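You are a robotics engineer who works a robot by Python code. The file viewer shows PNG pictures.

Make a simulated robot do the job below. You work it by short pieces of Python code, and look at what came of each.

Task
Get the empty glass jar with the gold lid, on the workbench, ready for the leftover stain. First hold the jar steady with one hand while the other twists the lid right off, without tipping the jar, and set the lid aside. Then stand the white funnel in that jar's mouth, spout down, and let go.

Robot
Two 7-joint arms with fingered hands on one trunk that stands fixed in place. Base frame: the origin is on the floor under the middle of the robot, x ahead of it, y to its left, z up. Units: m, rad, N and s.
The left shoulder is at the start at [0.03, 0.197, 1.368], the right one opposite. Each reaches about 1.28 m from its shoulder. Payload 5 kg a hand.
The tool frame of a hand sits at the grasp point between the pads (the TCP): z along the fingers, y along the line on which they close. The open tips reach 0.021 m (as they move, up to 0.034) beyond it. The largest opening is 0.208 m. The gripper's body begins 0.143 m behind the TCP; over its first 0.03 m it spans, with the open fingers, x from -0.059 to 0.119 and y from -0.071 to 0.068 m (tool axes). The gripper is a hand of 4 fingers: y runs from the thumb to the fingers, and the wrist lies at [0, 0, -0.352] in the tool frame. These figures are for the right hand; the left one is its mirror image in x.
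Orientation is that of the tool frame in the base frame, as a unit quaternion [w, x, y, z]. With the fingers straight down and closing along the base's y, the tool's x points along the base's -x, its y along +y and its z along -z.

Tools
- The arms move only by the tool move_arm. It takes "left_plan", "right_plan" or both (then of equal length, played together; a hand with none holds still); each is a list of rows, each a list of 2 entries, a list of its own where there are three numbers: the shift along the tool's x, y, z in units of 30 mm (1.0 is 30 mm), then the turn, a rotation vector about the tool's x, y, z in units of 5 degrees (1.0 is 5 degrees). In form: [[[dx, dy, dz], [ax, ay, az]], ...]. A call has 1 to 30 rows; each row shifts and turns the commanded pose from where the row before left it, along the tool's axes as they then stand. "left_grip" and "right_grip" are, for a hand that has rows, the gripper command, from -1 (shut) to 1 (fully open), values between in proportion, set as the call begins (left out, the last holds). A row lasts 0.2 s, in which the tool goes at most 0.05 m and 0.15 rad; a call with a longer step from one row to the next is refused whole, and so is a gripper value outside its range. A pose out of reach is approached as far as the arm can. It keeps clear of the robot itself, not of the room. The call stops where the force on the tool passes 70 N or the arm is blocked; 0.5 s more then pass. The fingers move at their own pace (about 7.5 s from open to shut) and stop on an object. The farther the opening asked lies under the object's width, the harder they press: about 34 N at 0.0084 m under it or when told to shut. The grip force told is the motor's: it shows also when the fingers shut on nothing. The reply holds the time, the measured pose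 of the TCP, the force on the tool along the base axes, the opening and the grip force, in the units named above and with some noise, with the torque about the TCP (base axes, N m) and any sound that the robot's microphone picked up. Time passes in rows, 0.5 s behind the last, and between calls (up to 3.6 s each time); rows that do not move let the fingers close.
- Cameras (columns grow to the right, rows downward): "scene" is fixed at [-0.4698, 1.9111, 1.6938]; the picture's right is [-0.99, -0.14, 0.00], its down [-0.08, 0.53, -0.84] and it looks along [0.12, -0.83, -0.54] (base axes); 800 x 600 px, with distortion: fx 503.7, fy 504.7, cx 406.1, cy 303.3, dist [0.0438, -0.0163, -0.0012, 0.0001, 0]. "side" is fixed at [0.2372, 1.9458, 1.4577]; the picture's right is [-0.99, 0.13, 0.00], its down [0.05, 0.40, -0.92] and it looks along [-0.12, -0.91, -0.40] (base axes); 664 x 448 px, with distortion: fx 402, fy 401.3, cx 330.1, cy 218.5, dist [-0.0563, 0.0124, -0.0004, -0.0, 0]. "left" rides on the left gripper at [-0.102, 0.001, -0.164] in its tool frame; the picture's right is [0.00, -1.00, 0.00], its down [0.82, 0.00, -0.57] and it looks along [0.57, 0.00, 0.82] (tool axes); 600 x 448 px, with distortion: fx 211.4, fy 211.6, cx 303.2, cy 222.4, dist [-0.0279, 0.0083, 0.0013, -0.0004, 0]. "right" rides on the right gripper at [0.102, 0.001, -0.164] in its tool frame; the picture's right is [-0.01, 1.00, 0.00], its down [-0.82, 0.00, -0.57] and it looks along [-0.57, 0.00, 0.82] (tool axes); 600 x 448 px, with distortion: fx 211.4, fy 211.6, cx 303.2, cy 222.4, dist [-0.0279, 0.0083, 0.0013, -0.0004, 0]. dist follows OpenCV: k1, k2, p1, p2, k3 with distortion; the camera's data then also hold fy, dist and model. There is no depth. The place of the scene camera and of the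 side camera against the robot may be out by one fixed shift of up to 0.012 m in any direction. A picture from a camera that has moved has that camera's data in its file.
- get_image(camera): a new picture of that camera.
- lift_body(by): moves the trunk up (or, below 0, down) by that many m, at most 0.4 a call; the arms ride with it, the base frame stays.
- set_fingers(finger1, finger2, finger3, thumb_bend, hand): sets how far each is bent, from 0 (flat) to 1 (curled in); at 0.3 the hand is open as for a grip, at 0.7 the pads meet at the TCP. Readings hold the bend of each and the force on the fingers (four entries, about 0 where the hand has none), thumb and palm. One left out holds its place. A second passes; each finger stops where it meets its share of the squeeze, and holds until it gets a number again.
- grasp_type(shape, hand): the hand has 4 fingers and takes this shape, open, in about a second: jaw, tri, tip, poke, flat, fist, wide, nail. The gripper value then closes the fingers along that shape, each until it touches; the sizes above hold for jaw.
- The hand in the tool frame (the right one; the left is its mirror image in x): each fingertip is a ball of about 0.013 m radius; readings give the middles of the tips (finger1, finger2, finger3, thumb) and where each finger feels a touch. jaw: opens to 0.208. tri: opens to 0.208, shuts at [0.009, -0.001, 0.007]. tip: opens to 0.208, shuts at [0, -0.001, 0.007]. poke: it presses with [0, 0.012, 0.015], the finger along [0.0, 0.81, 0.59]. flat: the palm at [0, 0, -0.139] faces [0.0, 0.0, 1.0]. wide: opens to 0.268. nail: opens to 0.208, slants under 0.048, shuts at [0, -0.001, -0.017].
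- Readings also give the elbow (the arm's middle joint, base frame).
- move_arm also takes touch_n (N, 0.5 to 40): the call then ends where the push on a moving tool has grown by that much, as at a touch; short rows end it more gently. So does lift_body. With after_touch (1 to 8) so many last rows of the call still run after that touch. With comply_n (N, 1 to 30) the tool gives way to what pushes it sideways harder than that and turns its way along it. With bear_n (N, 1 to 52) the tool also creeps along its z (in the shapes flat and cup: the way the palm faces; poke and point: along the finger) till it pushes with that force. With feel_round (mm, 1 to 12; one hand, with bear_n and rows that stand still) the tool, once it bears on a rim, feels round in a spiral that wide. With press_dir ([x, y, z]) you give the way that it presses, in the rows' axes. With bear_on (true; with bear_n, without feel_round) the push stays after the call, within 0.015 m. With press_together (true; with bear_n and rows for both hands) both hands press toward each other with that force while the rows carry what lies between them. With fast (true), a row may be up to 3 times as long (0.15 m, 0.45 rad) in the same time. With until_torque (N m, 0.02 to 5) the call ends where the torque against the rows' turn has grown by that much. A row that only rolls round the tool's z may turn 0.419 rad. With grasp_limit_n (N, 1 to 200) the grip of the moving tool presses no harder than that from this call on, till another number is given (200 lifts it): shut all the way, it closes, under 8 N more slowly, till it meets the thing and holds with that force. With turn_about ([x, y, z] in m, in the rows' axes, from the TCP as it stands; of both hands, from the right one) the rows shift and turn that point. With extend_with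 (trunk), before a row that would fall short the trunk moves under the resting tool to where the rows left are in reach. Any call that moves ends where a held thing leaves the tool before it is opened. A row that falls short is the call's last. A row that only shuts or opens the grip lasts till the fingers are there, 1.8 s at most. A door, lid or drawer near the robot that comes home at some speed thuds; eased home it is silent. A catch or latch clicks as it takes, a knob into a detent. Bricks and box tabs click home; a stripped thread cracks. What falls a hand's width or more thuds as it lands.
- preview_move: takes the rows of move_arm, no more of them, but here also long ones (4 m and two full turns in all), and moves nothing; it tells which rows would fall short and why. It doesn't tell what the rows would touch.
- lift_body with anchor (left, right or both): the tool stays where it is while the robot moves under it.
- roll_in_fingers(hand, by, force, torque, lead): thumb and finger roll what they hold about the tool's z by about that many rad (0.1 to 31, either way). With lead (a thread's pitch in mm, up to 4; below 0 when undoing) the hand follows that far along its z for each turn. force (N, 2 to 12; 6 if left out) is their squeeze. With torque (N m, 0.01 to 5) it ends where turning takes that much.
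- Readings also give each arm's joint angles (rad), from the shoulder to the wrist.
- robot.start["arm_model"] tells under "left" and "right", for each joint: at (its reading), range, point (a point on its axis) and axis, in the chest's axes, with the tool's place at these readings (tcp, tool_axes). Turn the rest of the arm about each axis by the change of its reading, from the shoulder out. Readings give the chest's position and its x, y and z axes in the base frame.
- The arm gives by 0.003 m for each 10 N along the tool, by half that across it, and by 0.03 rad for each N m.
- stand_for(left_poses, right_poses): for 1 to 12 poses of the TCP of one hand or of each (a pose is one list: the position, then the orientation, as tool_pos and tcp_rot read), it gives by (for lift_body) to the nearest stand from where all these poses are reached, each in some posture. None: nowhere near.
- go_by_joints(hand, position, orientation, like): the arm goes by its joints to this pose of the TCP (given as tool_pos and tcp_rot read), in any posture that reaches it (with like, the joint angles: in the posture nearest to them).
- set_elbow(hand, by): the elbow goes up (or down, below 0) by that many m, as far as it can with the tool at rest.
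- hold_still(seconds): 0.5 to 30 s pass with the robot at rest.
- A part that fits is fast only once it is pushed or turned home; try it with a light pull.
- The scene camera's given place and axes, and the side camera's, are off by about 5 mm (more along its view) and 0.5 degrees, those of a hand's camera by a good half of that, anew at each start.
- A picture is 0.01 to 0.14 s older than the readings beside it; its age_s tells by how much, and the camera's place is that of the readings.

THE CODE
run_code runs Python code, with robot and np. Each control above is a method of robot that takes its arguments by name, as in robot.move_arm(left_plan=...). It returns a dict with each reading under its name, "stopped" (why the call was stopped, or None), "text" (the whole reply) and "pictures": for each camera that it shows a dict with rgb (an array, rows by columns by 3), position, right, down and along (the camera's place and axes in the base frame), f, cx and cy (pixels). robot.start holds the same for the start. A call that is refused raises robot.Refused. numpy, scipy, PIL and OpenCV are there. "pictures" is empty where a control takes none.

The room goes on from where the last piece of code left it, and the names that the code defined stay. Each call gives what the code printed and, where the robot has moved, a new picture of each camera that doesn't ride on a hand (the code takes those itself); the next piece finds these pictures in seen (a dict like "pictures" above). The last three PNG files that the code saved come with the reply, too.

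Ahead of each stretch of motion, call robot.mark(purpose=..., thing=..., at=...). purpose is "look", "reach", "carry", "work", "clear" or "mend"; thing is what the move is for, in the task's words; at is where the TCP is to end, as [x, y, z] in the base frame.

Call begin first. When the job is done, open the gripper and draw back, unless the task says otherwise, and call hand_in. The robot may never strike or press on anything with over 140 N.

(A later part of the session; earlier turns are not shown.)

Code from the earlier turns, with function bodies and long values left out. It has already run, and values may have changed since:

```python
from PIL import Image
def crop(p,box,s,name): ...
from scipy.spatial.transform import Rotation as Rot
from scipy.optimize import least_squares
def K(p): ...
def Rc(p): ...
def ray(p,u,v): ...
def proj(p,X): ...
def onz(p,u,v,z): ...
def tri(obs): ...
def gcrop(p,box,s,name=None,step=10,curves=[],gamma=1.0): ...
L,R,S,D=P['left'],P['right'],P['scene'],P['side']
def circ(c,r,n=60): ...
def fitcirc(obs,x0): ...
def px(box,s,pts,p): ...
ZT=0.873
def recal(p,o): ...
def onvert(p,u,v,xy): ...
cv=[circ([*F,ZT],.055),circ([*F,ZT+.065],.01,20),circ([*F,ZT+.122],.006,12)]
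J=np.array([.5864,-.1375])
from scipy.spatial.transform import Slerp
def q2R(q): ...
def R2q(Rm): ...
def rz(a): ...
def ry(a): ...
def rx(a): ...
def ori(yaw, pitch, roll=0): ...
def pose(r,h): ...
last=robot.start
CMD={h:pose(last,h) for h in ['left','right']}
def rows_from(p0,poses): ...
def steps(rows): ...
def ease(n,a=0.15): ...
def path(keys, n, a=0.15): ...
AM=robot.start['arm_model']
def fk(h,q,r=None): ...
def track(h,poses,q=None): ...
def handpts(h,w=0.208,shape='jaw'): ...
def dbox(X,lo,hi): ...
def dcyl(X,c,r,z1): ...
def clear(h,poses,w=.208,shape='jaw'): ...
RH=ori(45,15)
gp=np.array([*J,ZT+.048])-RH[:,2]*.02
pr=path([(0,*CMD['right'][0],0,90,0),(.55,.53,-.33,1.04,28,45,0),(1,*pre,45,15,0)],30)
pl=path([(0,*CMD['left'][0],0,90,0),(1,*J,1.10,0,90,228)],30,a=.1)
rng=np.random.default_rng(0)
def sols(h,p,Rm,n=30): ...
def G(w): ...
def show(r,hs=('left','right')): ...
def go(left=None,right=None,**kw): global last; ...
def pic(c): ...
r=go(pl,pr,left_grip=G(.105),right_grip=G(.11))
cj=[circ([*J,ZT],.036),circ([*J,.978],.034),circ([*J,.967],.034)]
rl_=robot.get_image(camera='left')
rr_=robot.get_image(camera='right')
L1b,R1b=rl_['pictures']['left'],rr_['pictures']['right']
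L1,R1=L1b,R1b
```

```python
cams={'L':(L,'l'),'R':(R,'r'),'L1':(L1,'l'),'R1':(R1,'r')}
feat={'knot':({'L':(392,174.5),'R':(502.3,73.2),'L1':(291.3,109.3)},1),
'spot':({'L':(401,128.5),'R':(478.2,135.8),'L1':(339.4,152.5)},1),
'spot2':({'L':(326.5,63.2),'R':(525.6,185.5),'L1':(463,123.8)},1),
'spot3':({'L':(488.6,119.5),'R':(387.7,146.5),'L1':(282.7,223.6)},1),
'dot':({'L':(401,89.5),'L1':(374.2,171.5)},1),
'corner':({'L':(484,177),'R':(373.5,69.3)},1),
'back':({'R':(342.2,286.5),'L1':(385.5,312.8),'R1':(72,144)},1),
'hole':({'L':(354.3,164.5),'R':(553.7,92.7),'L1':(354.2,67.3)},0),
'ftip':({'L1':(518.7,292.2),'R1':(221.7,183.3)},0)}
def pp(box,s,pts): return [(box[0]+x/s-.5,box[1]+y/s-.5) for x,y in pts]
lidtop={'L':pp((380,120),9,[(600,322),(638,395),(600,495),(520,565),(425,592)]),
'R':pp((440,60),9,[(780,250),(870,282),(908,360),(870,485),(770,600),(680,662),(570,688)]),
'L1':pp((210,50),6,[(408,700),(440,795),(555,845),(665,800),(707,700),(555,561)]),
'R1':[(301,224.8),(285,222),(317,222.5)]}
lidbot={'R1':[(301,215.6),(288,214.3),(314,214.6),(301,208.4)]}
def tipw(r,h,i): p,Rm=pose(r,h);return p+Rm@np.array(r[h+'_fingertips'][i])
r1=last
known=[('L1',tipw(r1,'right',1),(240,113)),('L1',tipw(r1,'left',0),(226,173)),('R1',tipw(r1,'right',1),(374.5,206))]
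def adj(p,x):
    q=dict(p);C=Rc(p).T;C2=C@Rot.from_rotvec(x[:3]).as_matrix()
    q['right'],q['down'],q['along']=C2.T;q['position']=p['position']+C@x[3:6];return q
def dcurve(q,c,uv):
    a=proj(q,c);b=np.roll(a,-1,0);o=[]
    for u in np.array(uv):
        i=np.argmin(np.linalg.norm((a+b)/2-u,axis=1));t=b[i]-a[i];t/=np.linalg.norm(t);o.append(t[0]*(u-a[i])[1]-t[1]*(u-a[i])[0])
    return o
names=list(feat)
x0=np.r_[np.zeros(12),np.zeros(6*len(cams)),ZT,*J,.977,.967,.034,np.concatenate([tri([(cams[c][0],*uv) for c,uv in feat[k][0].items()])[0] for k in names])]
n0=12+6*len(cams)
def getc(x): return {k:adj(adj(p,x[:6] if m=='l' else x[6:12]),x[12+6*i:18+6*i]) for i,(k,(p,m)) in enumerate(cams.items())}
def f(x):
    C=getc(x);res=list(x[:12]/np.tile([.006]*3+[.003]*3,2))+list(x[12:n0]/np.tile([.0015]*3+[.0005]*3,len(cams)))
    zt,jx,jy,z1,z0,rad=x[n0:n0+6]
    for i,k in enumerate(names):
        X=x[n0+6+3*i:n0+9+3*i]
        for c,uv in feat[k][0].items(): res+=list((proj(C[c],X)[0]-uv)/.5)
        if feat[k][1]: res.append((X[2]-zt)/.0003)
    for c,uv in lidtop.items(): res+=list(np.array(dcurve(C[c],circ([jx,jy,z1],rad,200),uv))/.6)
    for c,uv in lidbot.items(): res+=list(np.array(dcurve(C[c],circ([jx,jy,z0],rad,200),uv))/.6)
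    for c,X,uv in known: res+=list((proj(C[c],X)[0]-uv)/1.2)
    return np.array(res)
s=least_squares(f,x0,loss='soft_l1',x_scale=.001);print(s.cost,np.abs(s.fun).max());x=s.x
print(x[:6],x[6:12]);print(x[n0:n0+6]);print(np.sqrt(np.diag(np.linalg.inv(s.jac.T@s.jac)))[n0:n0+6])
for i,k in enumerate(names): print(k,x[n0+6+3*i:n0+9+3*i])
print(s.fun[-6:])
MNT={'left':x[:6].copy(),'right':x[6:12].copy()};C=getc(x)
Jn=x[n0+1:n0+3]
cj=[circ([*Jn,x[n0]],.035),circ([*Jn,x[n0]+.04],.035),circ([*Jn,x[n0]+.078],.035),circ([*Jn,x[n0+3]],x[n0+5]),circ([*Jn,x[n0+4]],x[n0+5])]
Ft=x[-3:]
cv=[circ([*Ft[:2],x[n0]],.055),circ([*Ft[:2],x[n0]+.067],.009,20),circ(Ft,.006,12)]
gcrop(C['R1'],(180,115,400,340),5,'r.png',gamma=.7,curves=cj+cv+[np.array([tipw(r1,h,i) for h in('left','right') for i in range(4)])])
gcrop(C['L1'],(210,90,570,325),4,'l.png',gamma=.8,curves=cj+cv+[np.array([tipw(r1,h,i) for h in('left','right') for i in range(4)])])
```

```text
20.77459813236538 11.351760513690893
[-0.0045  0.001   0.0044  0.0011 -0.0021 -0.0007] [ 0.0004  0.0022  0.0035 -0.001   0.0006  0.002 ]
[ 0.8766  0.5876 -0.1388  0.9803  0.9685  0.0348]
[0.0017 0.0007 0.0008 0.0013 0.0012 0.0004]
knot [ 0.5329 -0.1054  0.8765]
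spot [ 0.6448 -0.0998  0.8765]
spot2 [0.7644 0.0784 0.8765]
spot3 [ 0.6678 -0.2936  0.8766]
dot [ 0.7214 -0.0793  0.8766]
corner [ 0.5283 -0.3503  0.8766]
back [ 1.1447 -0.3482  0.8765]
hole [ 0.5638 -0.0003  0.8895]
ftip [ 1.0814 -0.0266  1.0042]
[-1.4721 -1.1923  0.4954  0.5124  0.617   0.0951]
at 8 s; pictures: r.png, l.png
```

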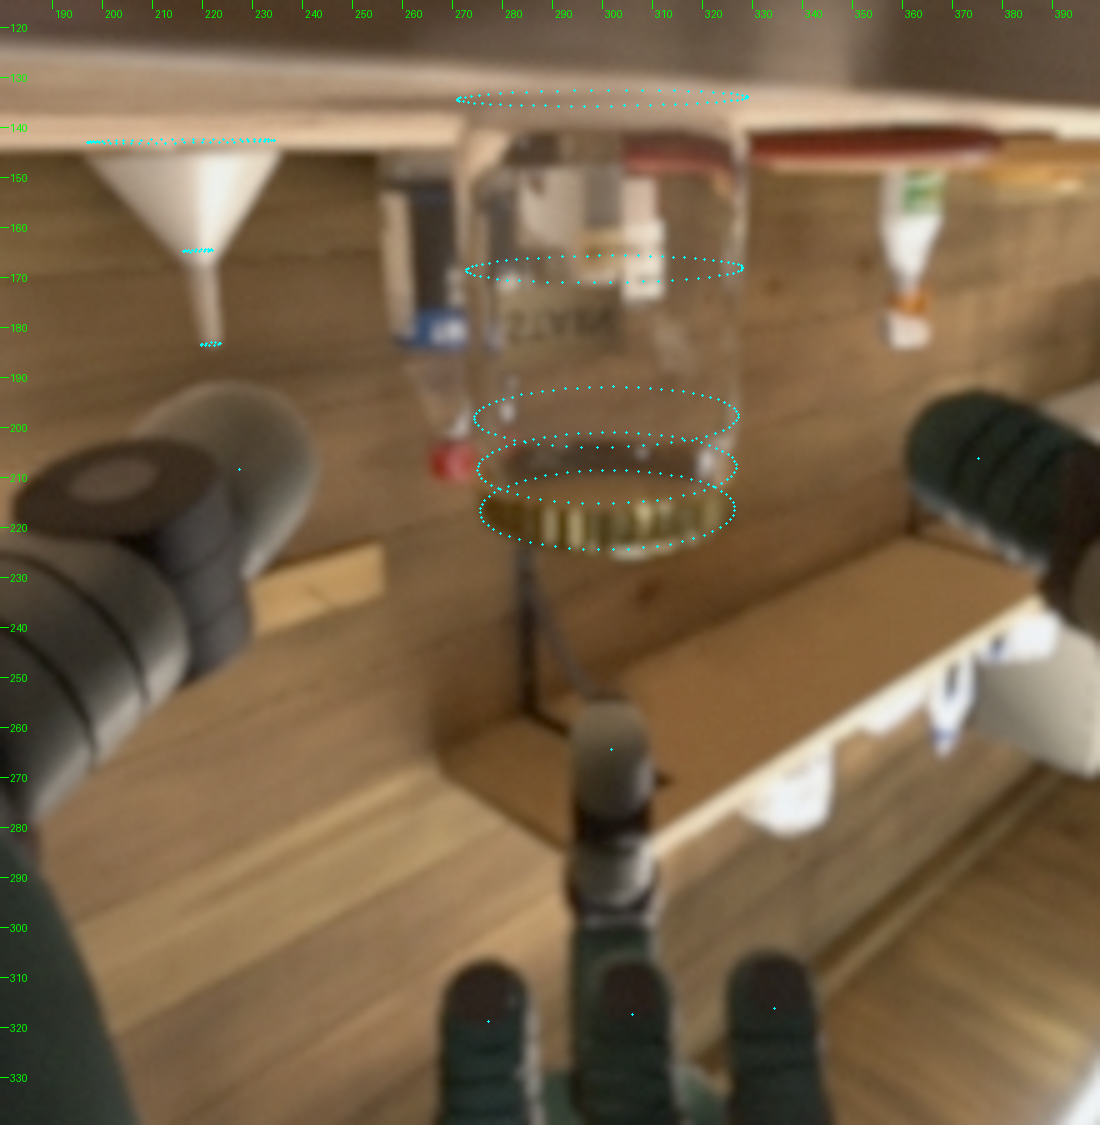

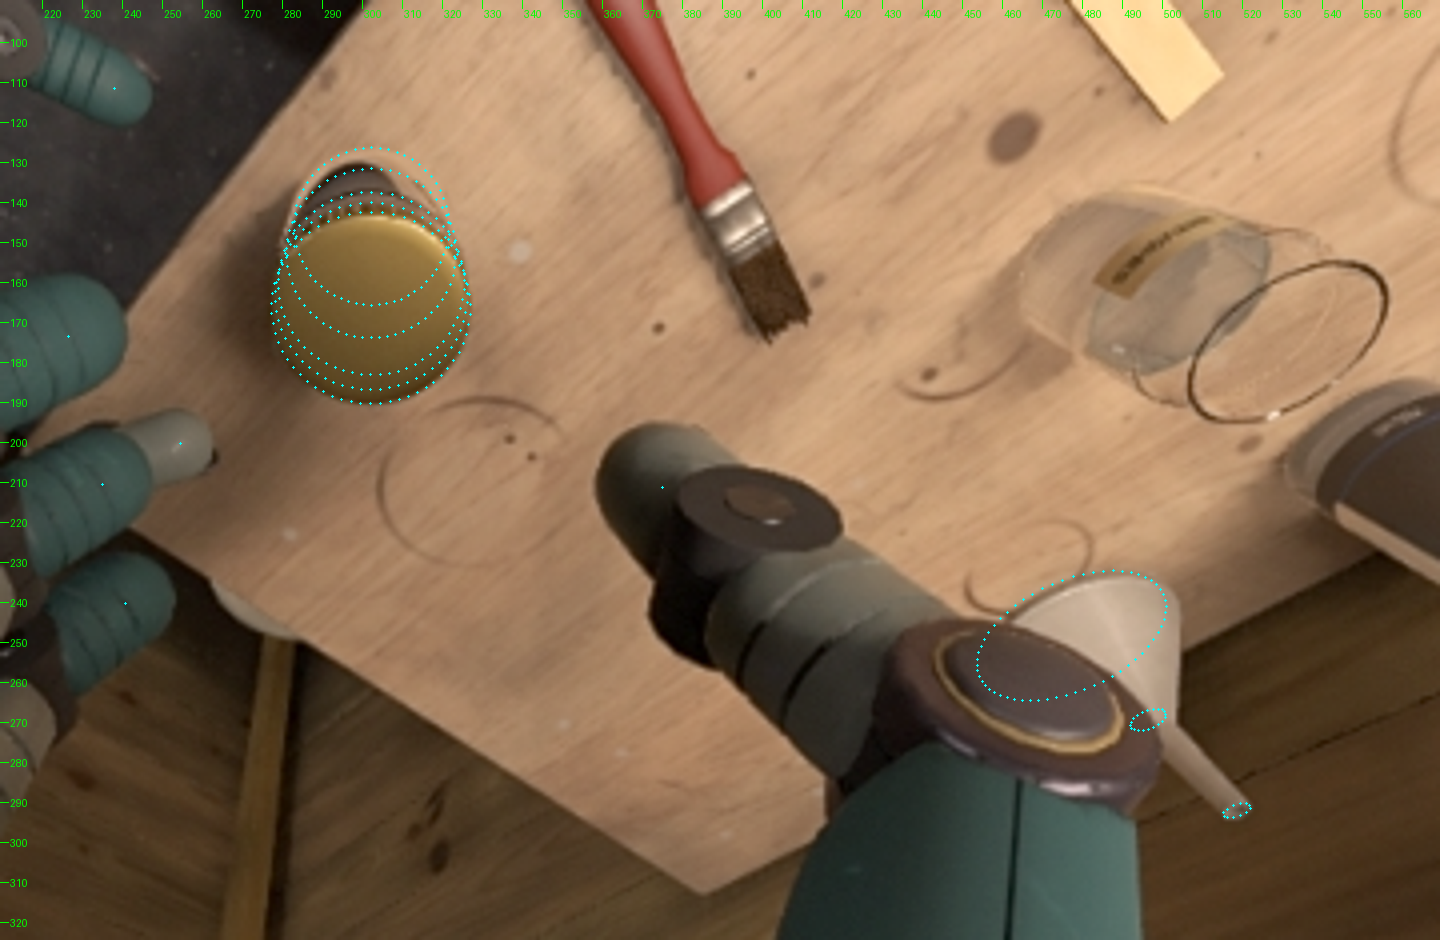

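```python
ZT=0.8768;J=np.array([.5876,-.1388])
def toolplane(p,u,v,ps,xoff):
    o,d=ray(p,u,v);o=ps[1].T@(o-ps[0]);d=ps[1].T@d;return o+d*(xoff-o[0])/d[0]
ps=pose(last,'right')
for n,uv,xo in [('f2 dip',(211,98.5),-.014),('f2 pip',(165,99),-.014),('f3 base',(103,151),-.052),('f3 pip',(141,91),-.052),('f3 dip',(170,44),-.052)]: print(n,toolplane(C['L1'],*uv,ps,xo))
for n,uv,xo in [('th ip',(202,211),.016),('th mp',(137,256),.02),('f2 dip',(409,211),.014),('f2 pip',(445,252),.016)]: print(n,toolplane(C['R1'],*uv,ps,xo))
CMD={h:pose(last,h) for h in CMD}
gp=np.array([*J,ZT+.046])-RH[:,2]*.006
lp=np.array([*J,.981])
def line(p0,p1,n,a=.2):
    sl=Slerp([0,1],Rot.from_matrix([p0[1],p1[1]]));return [(p0[0]+(p1[0]-p0[0])*t,sl(min(t,1)).as_matrix()) for t in ease(n,a)]
pr=line(CMD['right'],(gp,RH),10);pr+=[pr[-1]]*4
pl=line(CMD['left'],(lp,ori(0,90,320)),14)
rr=rows_from(CMD['right'],pr);rl=rows_from(CMD['left'],pl);print(steps(rr),steps(rl))
print(robot.preview_move(left_plan=rl+[[[0,0,0],[0,0,-4.5]]]*16,right_plan=rr+[[[0,0,0],[0,0,0]]]*16)['text'])
```

```text
f2 dip [-0.014   0.0867 -0.0219]
f2 pip [-0.014   0.0899 -0.0738]
f3 base [-0.052   0.0475 -0.1441]
f3 pip [-0.052   0.1003 -0.083 ]
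f3 dip [-0.052   0.1362 -0.0425]
th ip [ 0.016  -0.0788 -0.0239]
th mp [ 0.02   -0.0935 -0.0778]
f2 dip [ 0.014   0.0833 -0.0233]
f2 pip [ 0.016   0.0837 -0.0725]
(np.float64(0.011140449210714536), np.float64(0.00048130134812104426)) (np.float64(0.011033492397283552), np.float64(0.1437351290526018))
every row is in reach
left fingertips at the last pose, as now bent (base frame): [[0.575, -0.065, 0.971], [0.546, -0.089, 0.971], [0.518, -0.113, 0.971], [0.631, -0.191, 0.973]]
right fingertips at the last pose, as now bent (base frame): [[0.45, -0.047, 0.894], [0.541, -0.089, 0.923], [0.465, -0.034, 0.965], [0.638, -0.188, 0.923]]
at 8 s; pictures: scene, side
```

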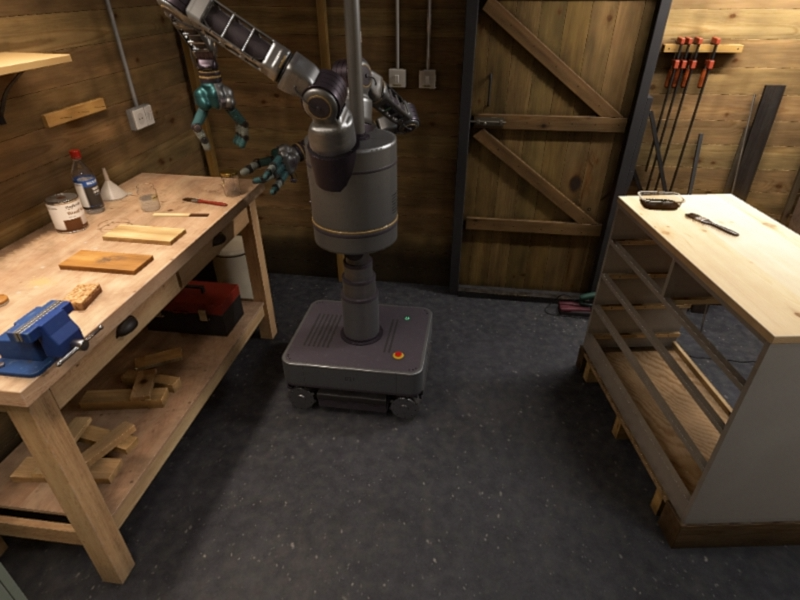

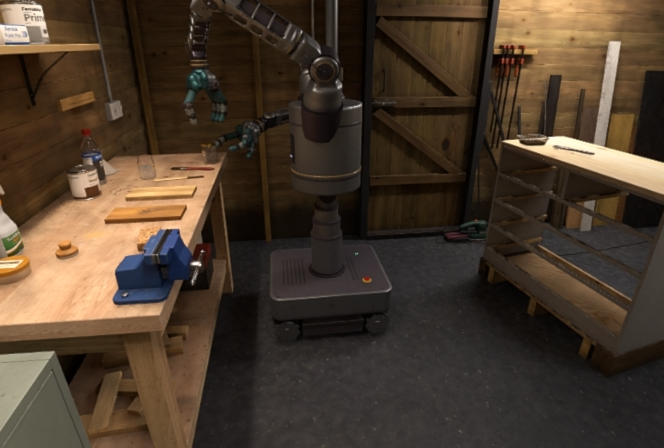

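```python
robot.mark(purpose='reach',thing='glass jar and its gold lid',at=lp.tolist())
r=go(pl,pr,left_grip=G(.094),right_grip=G(.094));show(r)
def hpic(h): return adj(pic(h),MNT[h])
L2,R2=hpic('left'),hpic('right')
def tips(r): return np.array([tipw(r,h,i) for h in('left','right') for i in range(4)])
gcrop(R2,(170,100,430,330),4,'r.png',gamma=.7,curves=cj+[tips(r)],step=20)
gcrop(L2,(170,100,430,330),4,'l.png',gamma=.7,curves=cj+[tips(r)],step=20)
print(tips(r))
```

```text
left err [ 0.0008 -0.0016 -0.0022] [-0.0026  0.0012 -0.0066]
right err [0.001  0.0011 0.0005] [0.0031 0.0007 0.0062]
t 11.7 stopped: None
  left_tool_pos [0.5884, -0.1404, 0.9788]
  left_tcp_rot [-0.001, -0.339, 0.941, -0.001]
  left_ft_force [0.3, -0.2, -0.1]
  left_ft_torque [0.0, 0.04, -0.03]
  left_width 0.0932
  left_finger_force 0.0
  left_shape jaw
  left_bend [0.52, 0.52, 0.52, 0.52]
  left_finger forces [0.1, 0.1, 0.1, 0.0, 0.0, 0.0]
  left_fingertips [[-0.0365, 0.0587, 0.0086], [0.0, 0.0585, 0.0077], [0.0368, 0.0594, 0.0079], [0.0, -0.0619, 0.0045]]
  left_joint angles [0.087, 1.178, 0.805, 1.775, -1.29, 1.127, -2.599]
  left_elbow [0.4824, 0.258, 1.5101]
  left joints allow a turn about the tool's z of [0.349, -6.283]
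  right_tool_pos [0.5845, -0.1418, 0.9249]
  right_tcp_rot [0.562, -0.305, 0.732, 0.236]
  right_ft_force [0.2, -0.5, 1.0]
  right_ft_torque [-0.02, 0.02, -0.05]
  right_width 0.0936
  right_finger_force 0.0
  right_shape tip
  right_bend [0.01, 0.52, 0.0, 0.52]
  right_finger forces [0.0, 0.0, 0.1, 0.0, 0.0, 0.0]
  right_fingertips [[0.0372, 0.161, -0.0165], [-0.0006, 0.0594, 0.008], [-0.0369, 0.1641, -0.0203], [-0.0002, -0.0618, 0.0051]]
  right_joint angles [1.77, 1.714, 1.011, 2.178, -1.272, 0.195, -2.672]
  right_elbow [-0.0277, -0.6069, 1.1257]
  right joints allow a turn about the tool's z of [6.283, -0.524]
  trunk travel left (down, up) [-0.22, 0.27]
  chest position [0.0048, -0.0023, 1.3653]
[[ 0.5791 -0.0719  0.97  ]
 [ 0.5511 -0.0954  0.971 ]
 [ 0.5222 -0.1181  0.9709]
 [ 0.6279 -0.1881  0.9744]
 [ 0.452  -0.0468  0.8936]
 [ 0.5478 -0.0944  0.9236]
 [ 0.4607 -0.0338  0.9662]
 [ 0.632  -0.1817  0.9236]]
at 12 s; pictures: scene, side, r.png, l.png
```

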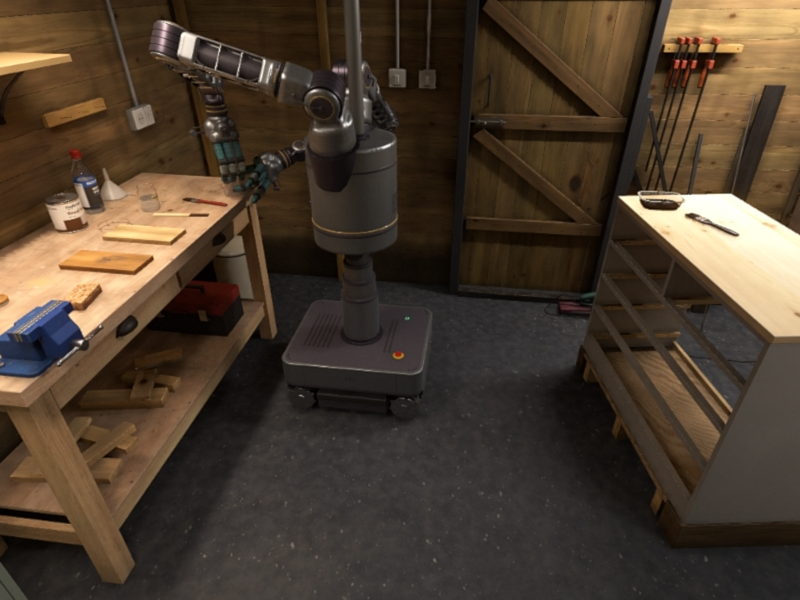

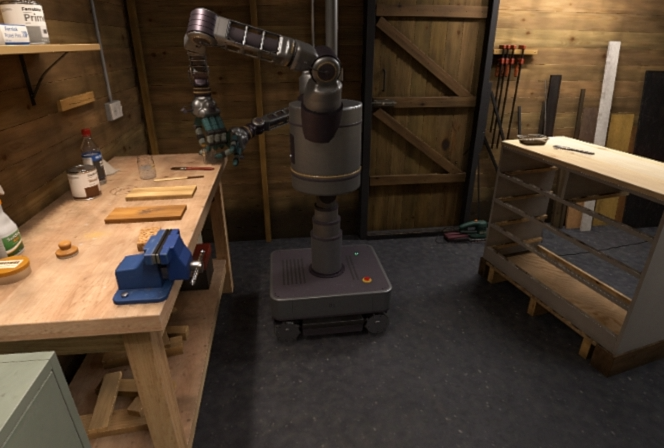

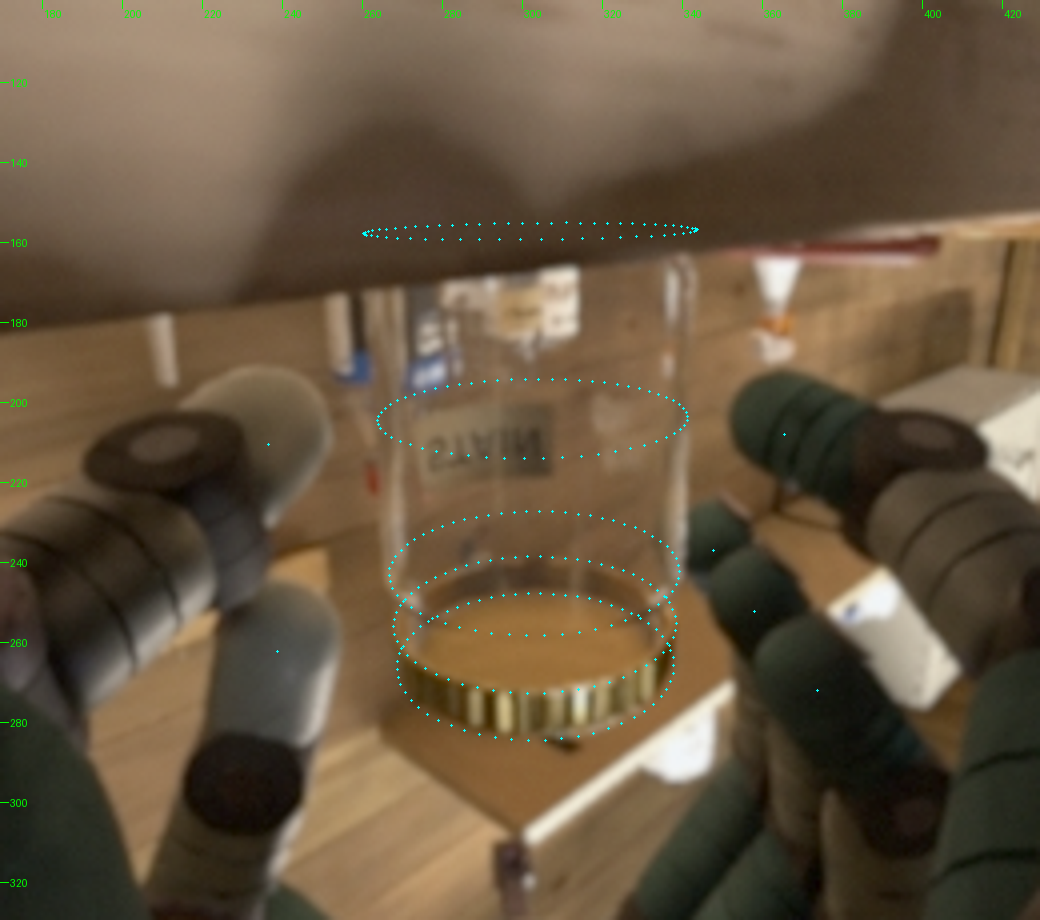

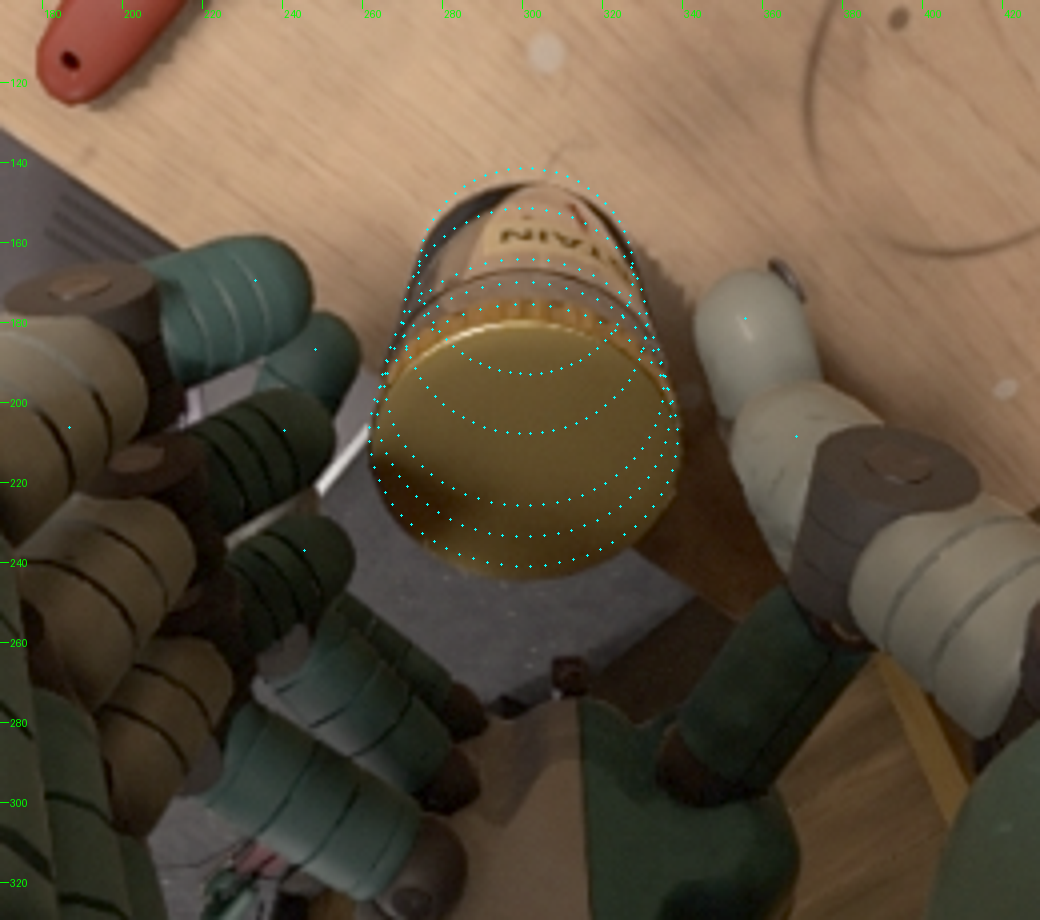

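```python
r2=last
L2r,R2r=pic('left'),pic('right')
cams.update({'L2':(L2r,'l'),'R2':(R2r,'r')})
lidtop['L2']=pp((170,100),4,[(370,445),(415,538),(528,579),(640,535),(683,445),(525,320)])
lidtop['R2']=pp((170,100),4,[(530,738),(450,720),(620,720)])
lidbot={'R1':[(301,215.6),(288,214.3),(314,214.6)],'R2':pp((170,100),4,[(530,694),(460,682),(610,681)])}
feat['spot'][0]['L2']=pp((170,100),4,[(546,51)])[0]
feat['hole'][0]['L2']=pp((170,100),4,[(70,60)])[0]
feat['spot3'][0]['L2']=pp((170,100),4,[(1006,388)])[0]
known+=[('L2',tipw(r2,'left',0),pp((170,100),4,[(256,293)])[0]),('L2',tipw(r2,'right',3),pp((170,100),4,[(750,322)])[0]),('R2',tipw(r2,'left',3),pp((170,100),4,[(283,640)])[0]),('R2',tipw(r2,'right',1),pp((170,100),4,[(785,425)])[0])]
xo=x.copy();n0o=n0;n0=12+6*len(cams)
x0=np.r_[xo[:n0o],np.zeros(12),xo[n0o:]]
def f2(x):
    r_=f(x);r_[12:n0]*=np.tile([.6]*3+[.7]*3,len(cams));return r_
s=least_squares(f2,x0,loss='soft_l1',x_scale=.001);print(s.cost,np.abs(s.fun).max());x=s.x
print(x[:6],x[6:12]);print(x[12:n0].reshape(-1,6));print(x[n0:n0+6]);print(np.sqrt(np.diag(np.linalg.inv(s.jac.T@s.jac)))[n0:n0+6]);print(s.fun[-14:],x[-3:])
for h in CMD: print(h,fk(h,last[h+'_joint angles'])[0],last[h+'_tool_pos'],CMD[h][0])
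```

```text
15.681673342647512 1.4923557488803851
[-0.0058  0.0027  0.0067  0.0002 -0.0032 -0.0003] [-0.0008  0.0021  0.0036 -0.0013  0.0015  0.0006]
[[-0.0011  0.0011 -0.0006  0.      0.0002 -0.0001]
 [ 0.0021 -0.0007  0.0001 -0.0001 -0.0003  0.    ]
 [-0.0006 -0.001   0.0009  0.      0.0003 -0.0001]
 [-0.001   0.0014  0.0004  0.      0.0001  0.0001]
 [ 0.001   0.0004  0.0006 -0.     -0.0009  0.0002]
 [-0.0009 -0.0002  0.0001 -0.      0.0003 -0.    ]]
[ 0.8779  0.5873 -0.139   0.9816  0.9703  0.0347]
[0.0015 0.0006 0.0006 0.0011 0.0011 0.0003]
[-1.4924 -1.1885  0.8956  0.9276  0.367  -0.9749  0.0316 -0.7006 -0.6011  0.4105 -0.5292  0.7948 -0.0321  0.7129] [ 1.0799 -0.0277  1.0059]
left [ 0.5854 -0.1396  0.9824] [0.5884, -0.1404, 0.9788] [ 0.5876 -0.1388  0.981 ]
right [ 0.5824 -0.1418  0.9292] [0.5845, -0.1418, 0.9249] [ 0.5835 -0.1429  0.9244]
at 12 s; pictures: none, as the robot has not moved
```

```python
MNT={'left':x[:6].copy(),'right':x[6:12].copy()};ZT=.8777;J=np.array([.5872,-.139])
robot.mark(purpose='work',thing='hold the glass jar steady',at=gp.tolist())
lt=(CMD['left'][0]+[-.0015,.0008,.003],CMD['left'][1])
r=go(line(CMD['left'],lt,5),[CMD['right']]*5,right_grip=-1);show(r)
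print(tips(r))
```

```text
left err [-0.0001 -0.0006 -0.0013] [-0.0051  0.0024 -0.0047]
right err [0.0008 0.0008 0.0004] [0.0031 0.0007 0.0062]
t 14.4 stopped: None
  left_tool_pos [0.586, -0.1386, 0.9827]
  left_tcp_rot [-0.002, -0.34, 0.941, -0.002]
  left_ft_force [-0.1, 0.1, 0.3]
  left_ft_torque [-0.01, 0.01, 0.02]
  left_width 0.0932
  left_finger_force 0.0
  left_shape jaw
  left_bend [0.52, 0.52, 0.52, 0.52]
  left_finger forces [0.0, 0.1, 0.0, 0.0, 0.0, 0.1]
  left_fingertips [[-0.0365, 0.0587, 0.0086], [0.0, 0.0585, 0.0077], [0.0368, 0.0594, 0.0079], [0.0, -0.0619, 0.0045]]
  left_joint angles [0.091, 1.169, 0.806, 1.784, -1.286, 1.127, -2.595]
  left_elbow [0.4825, 0.2607, 1.5135]
  left joints allow a turn about the tool's z of [0.349, -6.283]
  right_tool_pos [0.5843, -0.1421, 0.9248]
  right_tcp_rot [0.562, -0.305, 0.732, 0.236]
  right_ft_force [-0.1, 0.1, -0.2]
  right_ft_torque [0.01, 0.0, 0.01]
  right_width 0.0622
  right_finger_force 33.6
  right_shape tip
  right_bend [0.2, 0.58, 0.25, 0.58]
  right_finger forces [0.0, 32.0, 0.0, 0.0, 31.8, 0.0]
  right_fingertips [[0.0365, 0.1313, 0.003], [-0.0011, 0.0426, 0.0087], [-0.0365, 0.1251, 0.0059], [-0.0001, -0.0464, 0.0047]]
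  right_touch [None, [0.0006, 0.034, 0.0087], None, [-0.0001, -0.0349, 0.0045]]
  right_joint angles [1.77, 1.714, 1.011, 2.178, -1.272, 0.195, -2.674]
  right_elbow [-0.0277, -0.6069, 1.1257]
  right joints allow a turn about the tool's z of [6.283, -0.524]
  trunk travel left (down, up) [-0.22, 0.27]
  chest position [0.0049, -0.0024, 1.3653]
[[ 0.5765 -0.0702  0.9738]
 [ 0.5486 -0.0937  0.9749]
 [ 0.5197 -0.1165  0.9748]
 [ 0.6256 -0.1862  0.9783]
 [ 0.4863 -0.0544  0.8891]
 [ 0.5601 -0.106   0.9237]
 [ 0.506  -0.0435  0.9589]
 [ 0.6205 -0.1715  0.9236]]
at 14 s; pictures: scene, side
```

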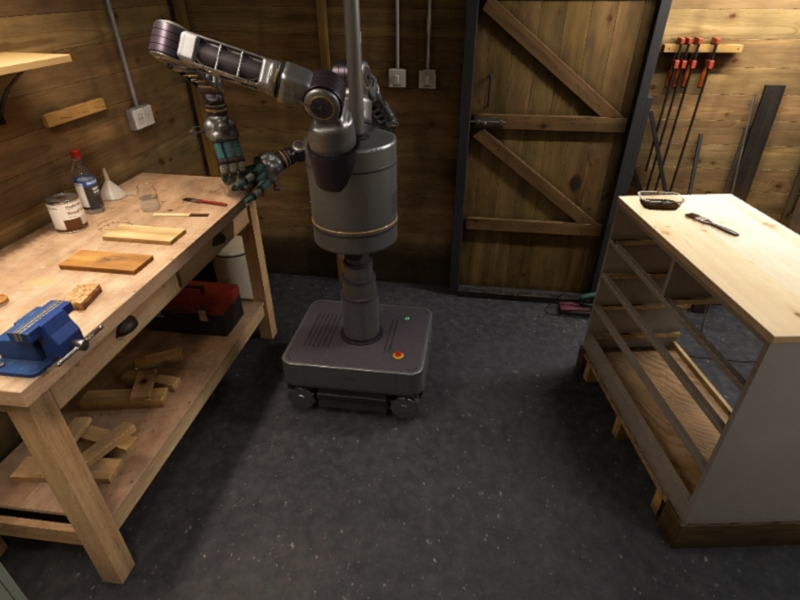

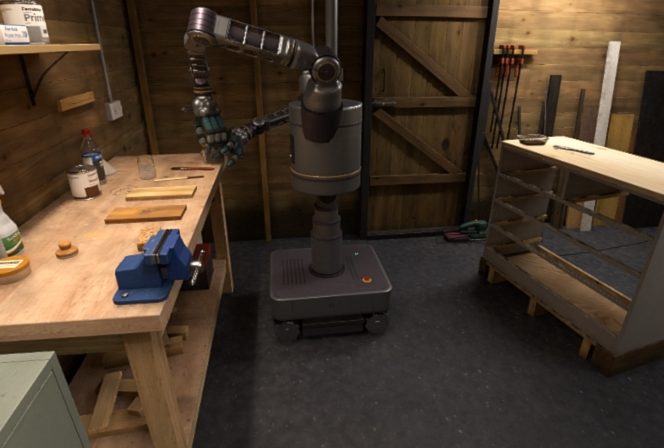

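```python
robot.mark(purpose='work',thing='gold lid',at=CMD['left'][0].tolist())
r=go([CMD['left']]*5,None,left_grip=-1);show(r)
print(tips(r))
cj=[circ([*J,ZT],.035),circ([*J,ZT+.078],.0355),circ([*J,.9816],.0347),circ([*J,.9703],.0347)]
def both(r,box=(170,100,430,330),s=3,cur=None):
    a=gcrop(hpic('left'),box,s,gamma=.7,curves=(cur or cj)+[tips(r)],step=20);b=gcrop(hpic('right'),box,s,gamma=.7,curves=(cur or cj)+[tips(r)],step=20)
    im=Image.new('RGB',(a.width+b.width,a.height));im.paste(a,(0,0));im.paste(b,(a.width,0));im.save('b.png')
both(r)
```

```text
left err [-0.0001 -0.0007 -0.0018] [-0.0051  0.0024 -0.004 ]
t 18.0 stopped: None
  left_tool_pos [0.586, -0.1387, 0.9822]
  left_tcp_rot [-0.002, -0.34, 0.94, -0.002]
  left_ft_force [0.3, -1.6, -0.2]
  left_mean force [0.09, 0.04, -0.17]
  left_ft_torque [0.02, -0.01, 0.1]
  left_width 0.0547
  left_finger_force 33.9
  left_shape jaw
  left_bend [0.65, 0.58, 0.66, 0.56]
  left_finger forces [10.4, 9.8, 9.5, 0.0, 30.3, 0.0]
  left_fingertips [[-0.037, 0.0264, 0.0084], [0.0007, 0.0431, 0.0077], [0.0373, 0.0245, 0.0061], [-0.0001, -0.049, 0.0052]]
  left_touch [[-0.0303, 0.0179, 0.0083], [-0.001, 0.033, 0.0074], [0.0278, 0.0185, 0.0073], [0.0007, -0.0369, 0.005]]
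  left_joint angles [0.089, 1.171, 0.806, 1.784, -1.286, 1.127, -2.592]
  left_elbow [0.4848, 0.2595, 1.5139]
  left joints allow a turn about the tool's z of [0.349, -6.283]
  right_tool_pos [0.5844, -0.1421, 0.925]
  right_tcp_rot [0.563, -0.304, 0.732, 0.234]
  right_ft_force [-1.1, 0.5, 0.5]
  right_mean force [-0.11, 0.01, -0.1]
  right_ft_torque [-0.04, -0.07, -0.11]
  right_width 0.0622
  right_finger_force 33.9
  right_shape tip
  right_bend [0.22, 0.58, 0.25, 0.58]
  right_finger forces [0.2, 32.3, 0.0, 0.0, 31.3, 0.1]
  right_fingertips [[0.0371, 0.1288, 0.0049], [-0.0011, 0.0426, 0.0087], [-0.0365, 0.1251, 0.0059], [-0.0001, -0.0464, 0.0047]]
  right_touch [None, [0.0002, 0.0338, 0.008], None, [0.0001, -0.0349, 0.0047]]
  right_joint angles [1.768, 1.71, 1.007, 2.18, -1.276, 0.188, -2.67]
  right_elbow [-0.0269, -0.6062, 1.1245]
  trunk travel left (down, up) [-0.22, 0.27]
  chest position [0.0049, -0.0024, 1.3653]
[[ 0.5975 -0.0948  0.9735]
 [ 0.5579 -0.1061  0.9744]
 [ 0.5416 -0.1438  0.9762]
 [ 0.6174 -0.1763  0.9771]
 [ 0.4898 -0.0546  0.8879]
 [ 0.5603 -0.1059  0.9238]
 [ 0.5064 -0.0432  0.9588]
 [ 0.6205 -0.1716  0.9239]]
at 18 s; pictures: scene, side, b.png
```

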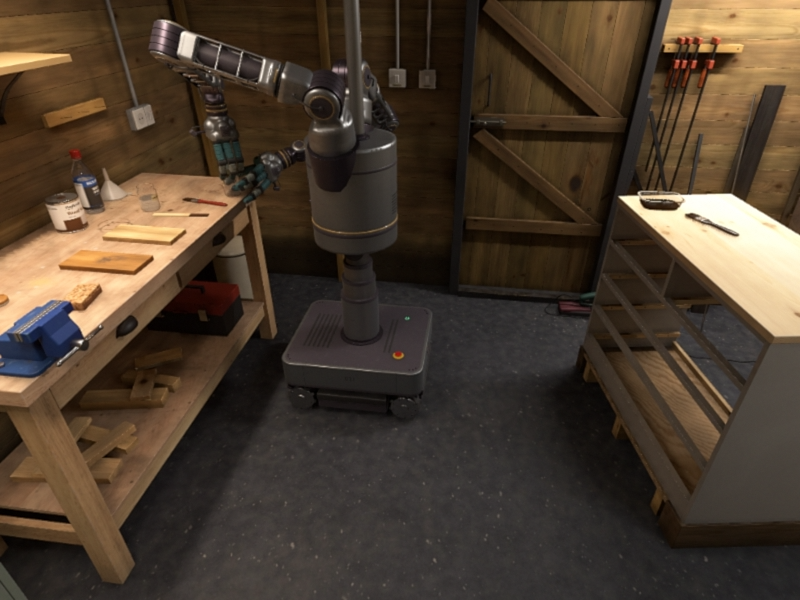

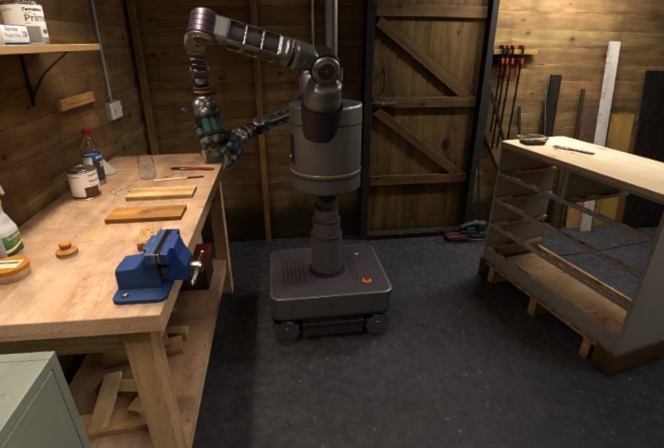

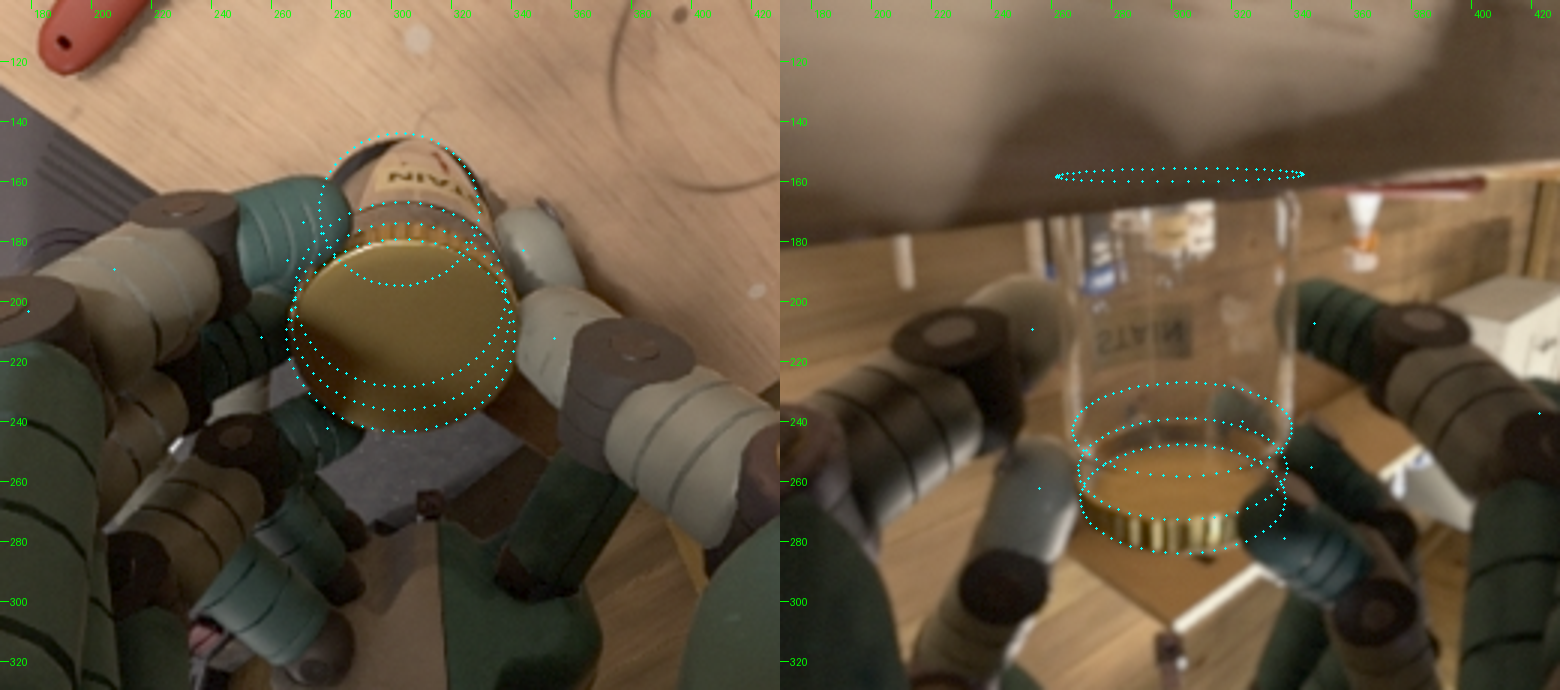

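```python
piv=np.array([-.0008,-.002,0])
def twist(degs,lead=.003):
    p,Rm=CMD['left'];c=p+Rm@piv;o=[]
    for a in np.cumsum(degs):
        Q=Rm@rz(-a);o.append((c-Q@piv+[0,0,lead*a/360],Q))
    return o
robot.mark(purpose='work',thing='twist the gold lid off',at=CMD['left'][0].tolist())
r=go(twist([2,3,4,5,6,8,10,12,12,12,10,6]));show(r);both(r)
```

```text
left err [-0.0002  0.0003 -0.0028] [-0.0053 -0.0019  0.0035]
t 20.8 stopped: None
  left_tool_pos [0.5868, -0.1406, 0.982]
  left_tcp_rot [0.002, 0.907, -0.421, 0.002]
  left_ft_force [-2.8, 1.6, -2.8]
  left_ft_torque [-0.15, 0.05, -0.08]
  left_width 0.0537
  left_finger_force 33.6
  left_shape jaw
  left_bend [0.67, 0.58, 0.65, 0.56]
  left_finger forces [10.2, 10.9, 17.3, 0.0, 28.8, 0.1]
  left_fingertips [[-0.0372, 0.0214, 0.0068], [0.0007, 0.0431, 0.0077], [0.0373, 0.0259, 0.0092], [-0.0001, -0.049, 0.0052]]
  left_touch [[-0.0282, 0.0154, 0.0072], [0.0004, 0.0334, 0.0077], [0.0307, 0.0199, 0.0082], [-0.0003, -0.037, 0.005]]
  left_joint angles [-0.023, 1.08, 0.642, 1.785, -1.155, 0.991, -1.066]
  left_elbow [0.4679, 0.2318, 1.5622]
  left joints allow a turn about the tool's z of [1.92, -5.76]
  right_tool_pos [0.5849, -0.1421, 0.9254]
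  right_tcp_rot [0.561, -0.302, 0.733, 0.238]
  right_ft_force [3.4, 0.1, 0.7]
  right_ft_torque [0.18, 0.18, 0.06]
  right_width 0.0631
  right_finger_force 34.5
  right_shape tip
  right_bend [0.25, 0.59, 0.25, 0.58]
  right_finger forces [0.1, 32.5, 0.1, 0.0, 35.2, 0.0]
  right_fingertips [[0.0374, 0.1253, 0.0058], [-0.0011, 0.0426, 0.0087], [-0.0365, 0.1251, 0.0059], [0.0004, -0.0468, 0.0053]]
  right_touch [None, [-0.0002, 0.0333, 0.0081], None, [0.0002, -0.036, 0.0052]]
  right_joint angles [1.77, 1.716, 1.014, 2.176, -1.265, 0.202, -2.672]
  right_elbow [-0.0265, -0.6056, 1.1203]
  trunk travel left (down, up) [-0.22, 0.27]
  chest position [0.0049, -0.0025, 1.3648]
at 21 s; pictures: scene, side, b.png
```

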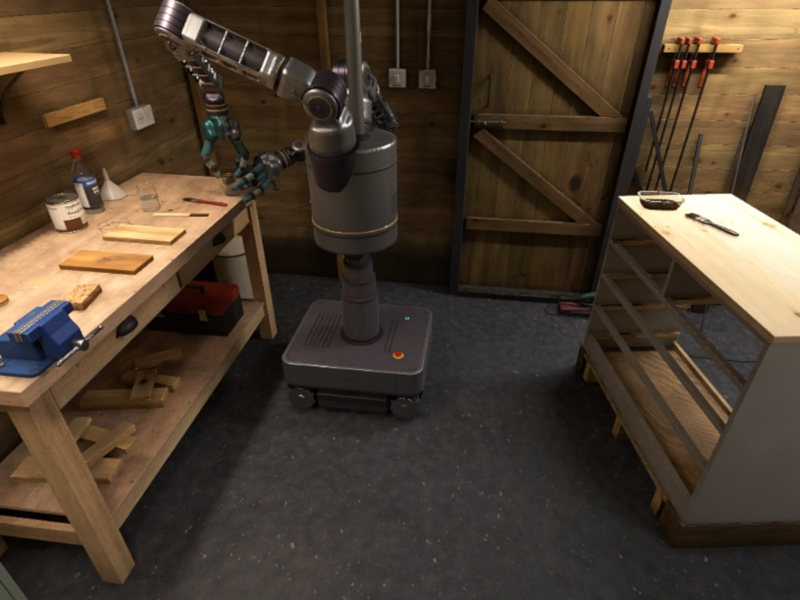

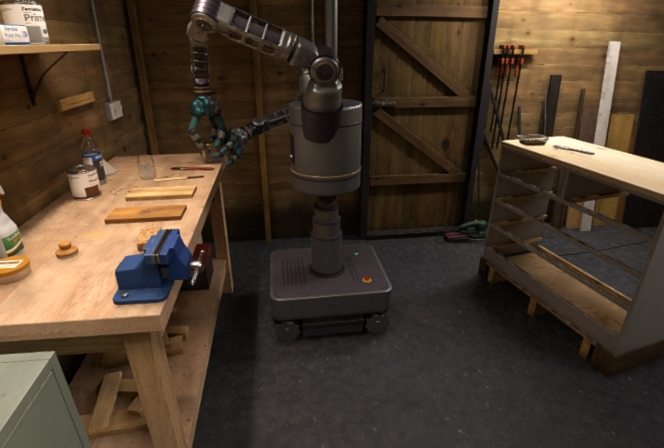

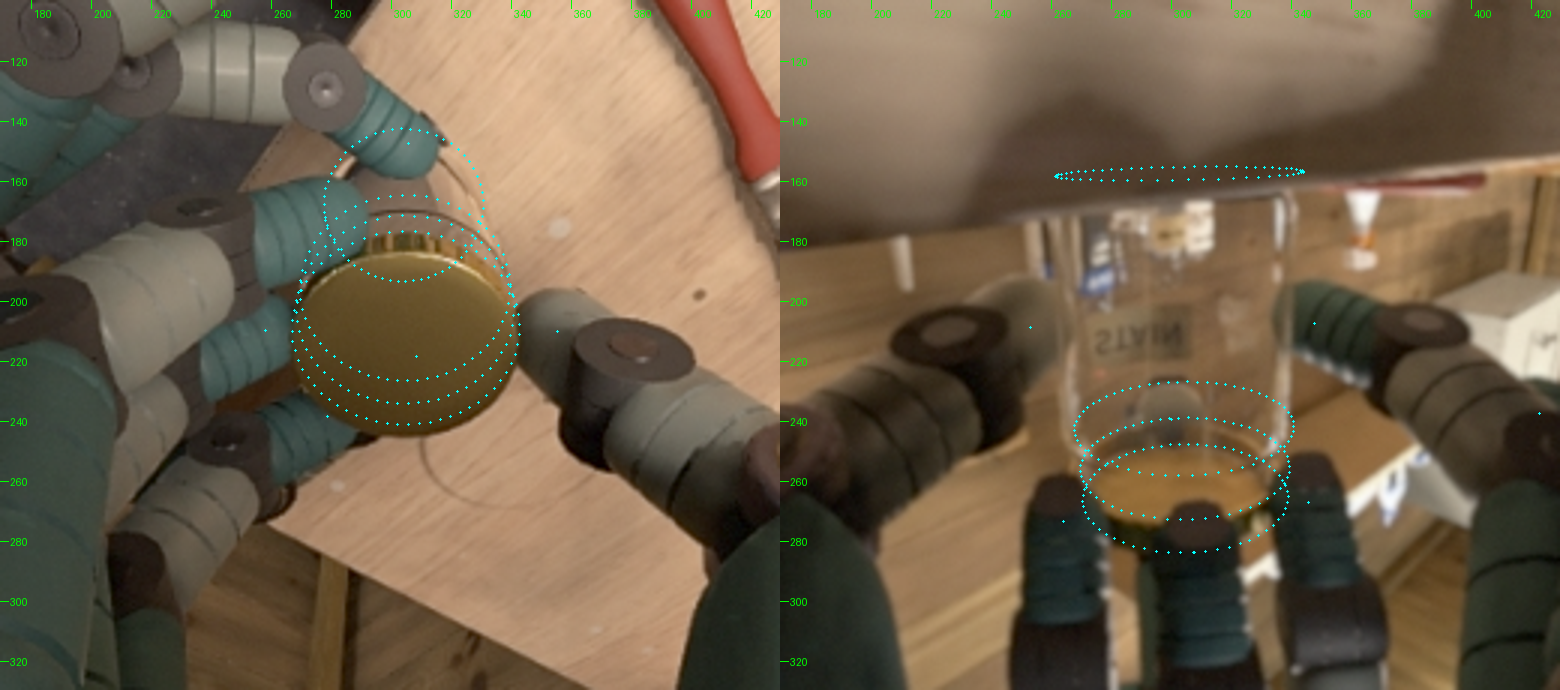

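```python
piv=np.array([.0003,-.002,0])
tw=twist([6,12]+[15]*14+[12,6])
tw=[(p+np.array([-.0004,.0003,0])*min(1,(i+1)/3),Q) for i,(p,Q) in enumerate(tw)]
r=go(tw+[tw[-1]]*2);show(r);both(r)
```

```text
left err [-0.0003  0.0002 -0.0036] [ 0.      0.     -0.0085]
t 25.5 stopped: None
  left_tool_pos [0.5877, -0.1374, 0.9832]
  left_tcp_rot [0.0, -0.135, 0.991, 0.0]
  left_ft_force [0.8, 0.9, 2.2]
  left_mean force [0.77, 0.55, 2.17]
  left_ft_torque [0.01, 0.06, -0.02]
  left_width 0.0537
  left_finger_force 34.3
  left_shape jaw
  left_bend [0.67, 0.58, 0.65, 0.56]
  left_finger forces [8.9, 10.3, 20.1, 0.1, 30.0, 0.0]
  left_fingertips [[-0.0368, 0.0207, 0.0076], [0.0007, 0.0431, 0.0077], [0.037, 0.0261, 0.0083], [-0.0001, -0.049, 0.0052]]
  left_touch [[-0.0289, 0.0154, 0.0078], [0.0014, 0.0337, 0.0075], [0.0298, 0.0202, 0.0084], [-0.001, -0.0364, 0.0053]]
  left_joint angles [-0.635, 0.953, -0.178, 1.778, -0.274, 0.609, 2.602]
  left_elbow [0.3702, 0.0525, 1.6774]
  left joints allow a turn about the tool's z of [6.283, -1.396]
  right_tool_pos [0.5841, -0.1423, 0.925]
  right_tcp_rot [0.562, -0.305, 0.732, 0.235]
  right_ft_force [-0.9, -0.5, 0.7]
  right_mean force [-1.16, -0.55, 0.1]
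  right_ft_torque [-0.06, 0.01, 0.0]
  right_width 0.0626
  right_finger_force 34.0
  right_shape tip
  right_bend [0.26, 0.58, 0.25, 0.58]
  right_finger forces [0.0, 33.9, 0.0, 0.1, 34.0, 0.0]
  right_fingertips [[0.0367, 0.1241, 0.0059], [0.0, 0.044, 0.0085], [-0.0365, 0.1251, 0.0059], [0.0, -0.0459, 0.0051]]
  right_touch [None, [0.0003, 0.0352, 0.0071], None, [-0.0002, -0.0343, 0.0055]]
  right_joint angles [1.758, 1.696, 0.998, 2.176, -1.225, 0.175, -2.714]
  right_elbow [-0.0209, -0.6113, 1.1299]
  trunk travel left (down, up) [-0.22, 0.27]
  chest position [0.0048, -0.0027, 1.3665]
at 25 s; pictures: scene, side, b.png
```

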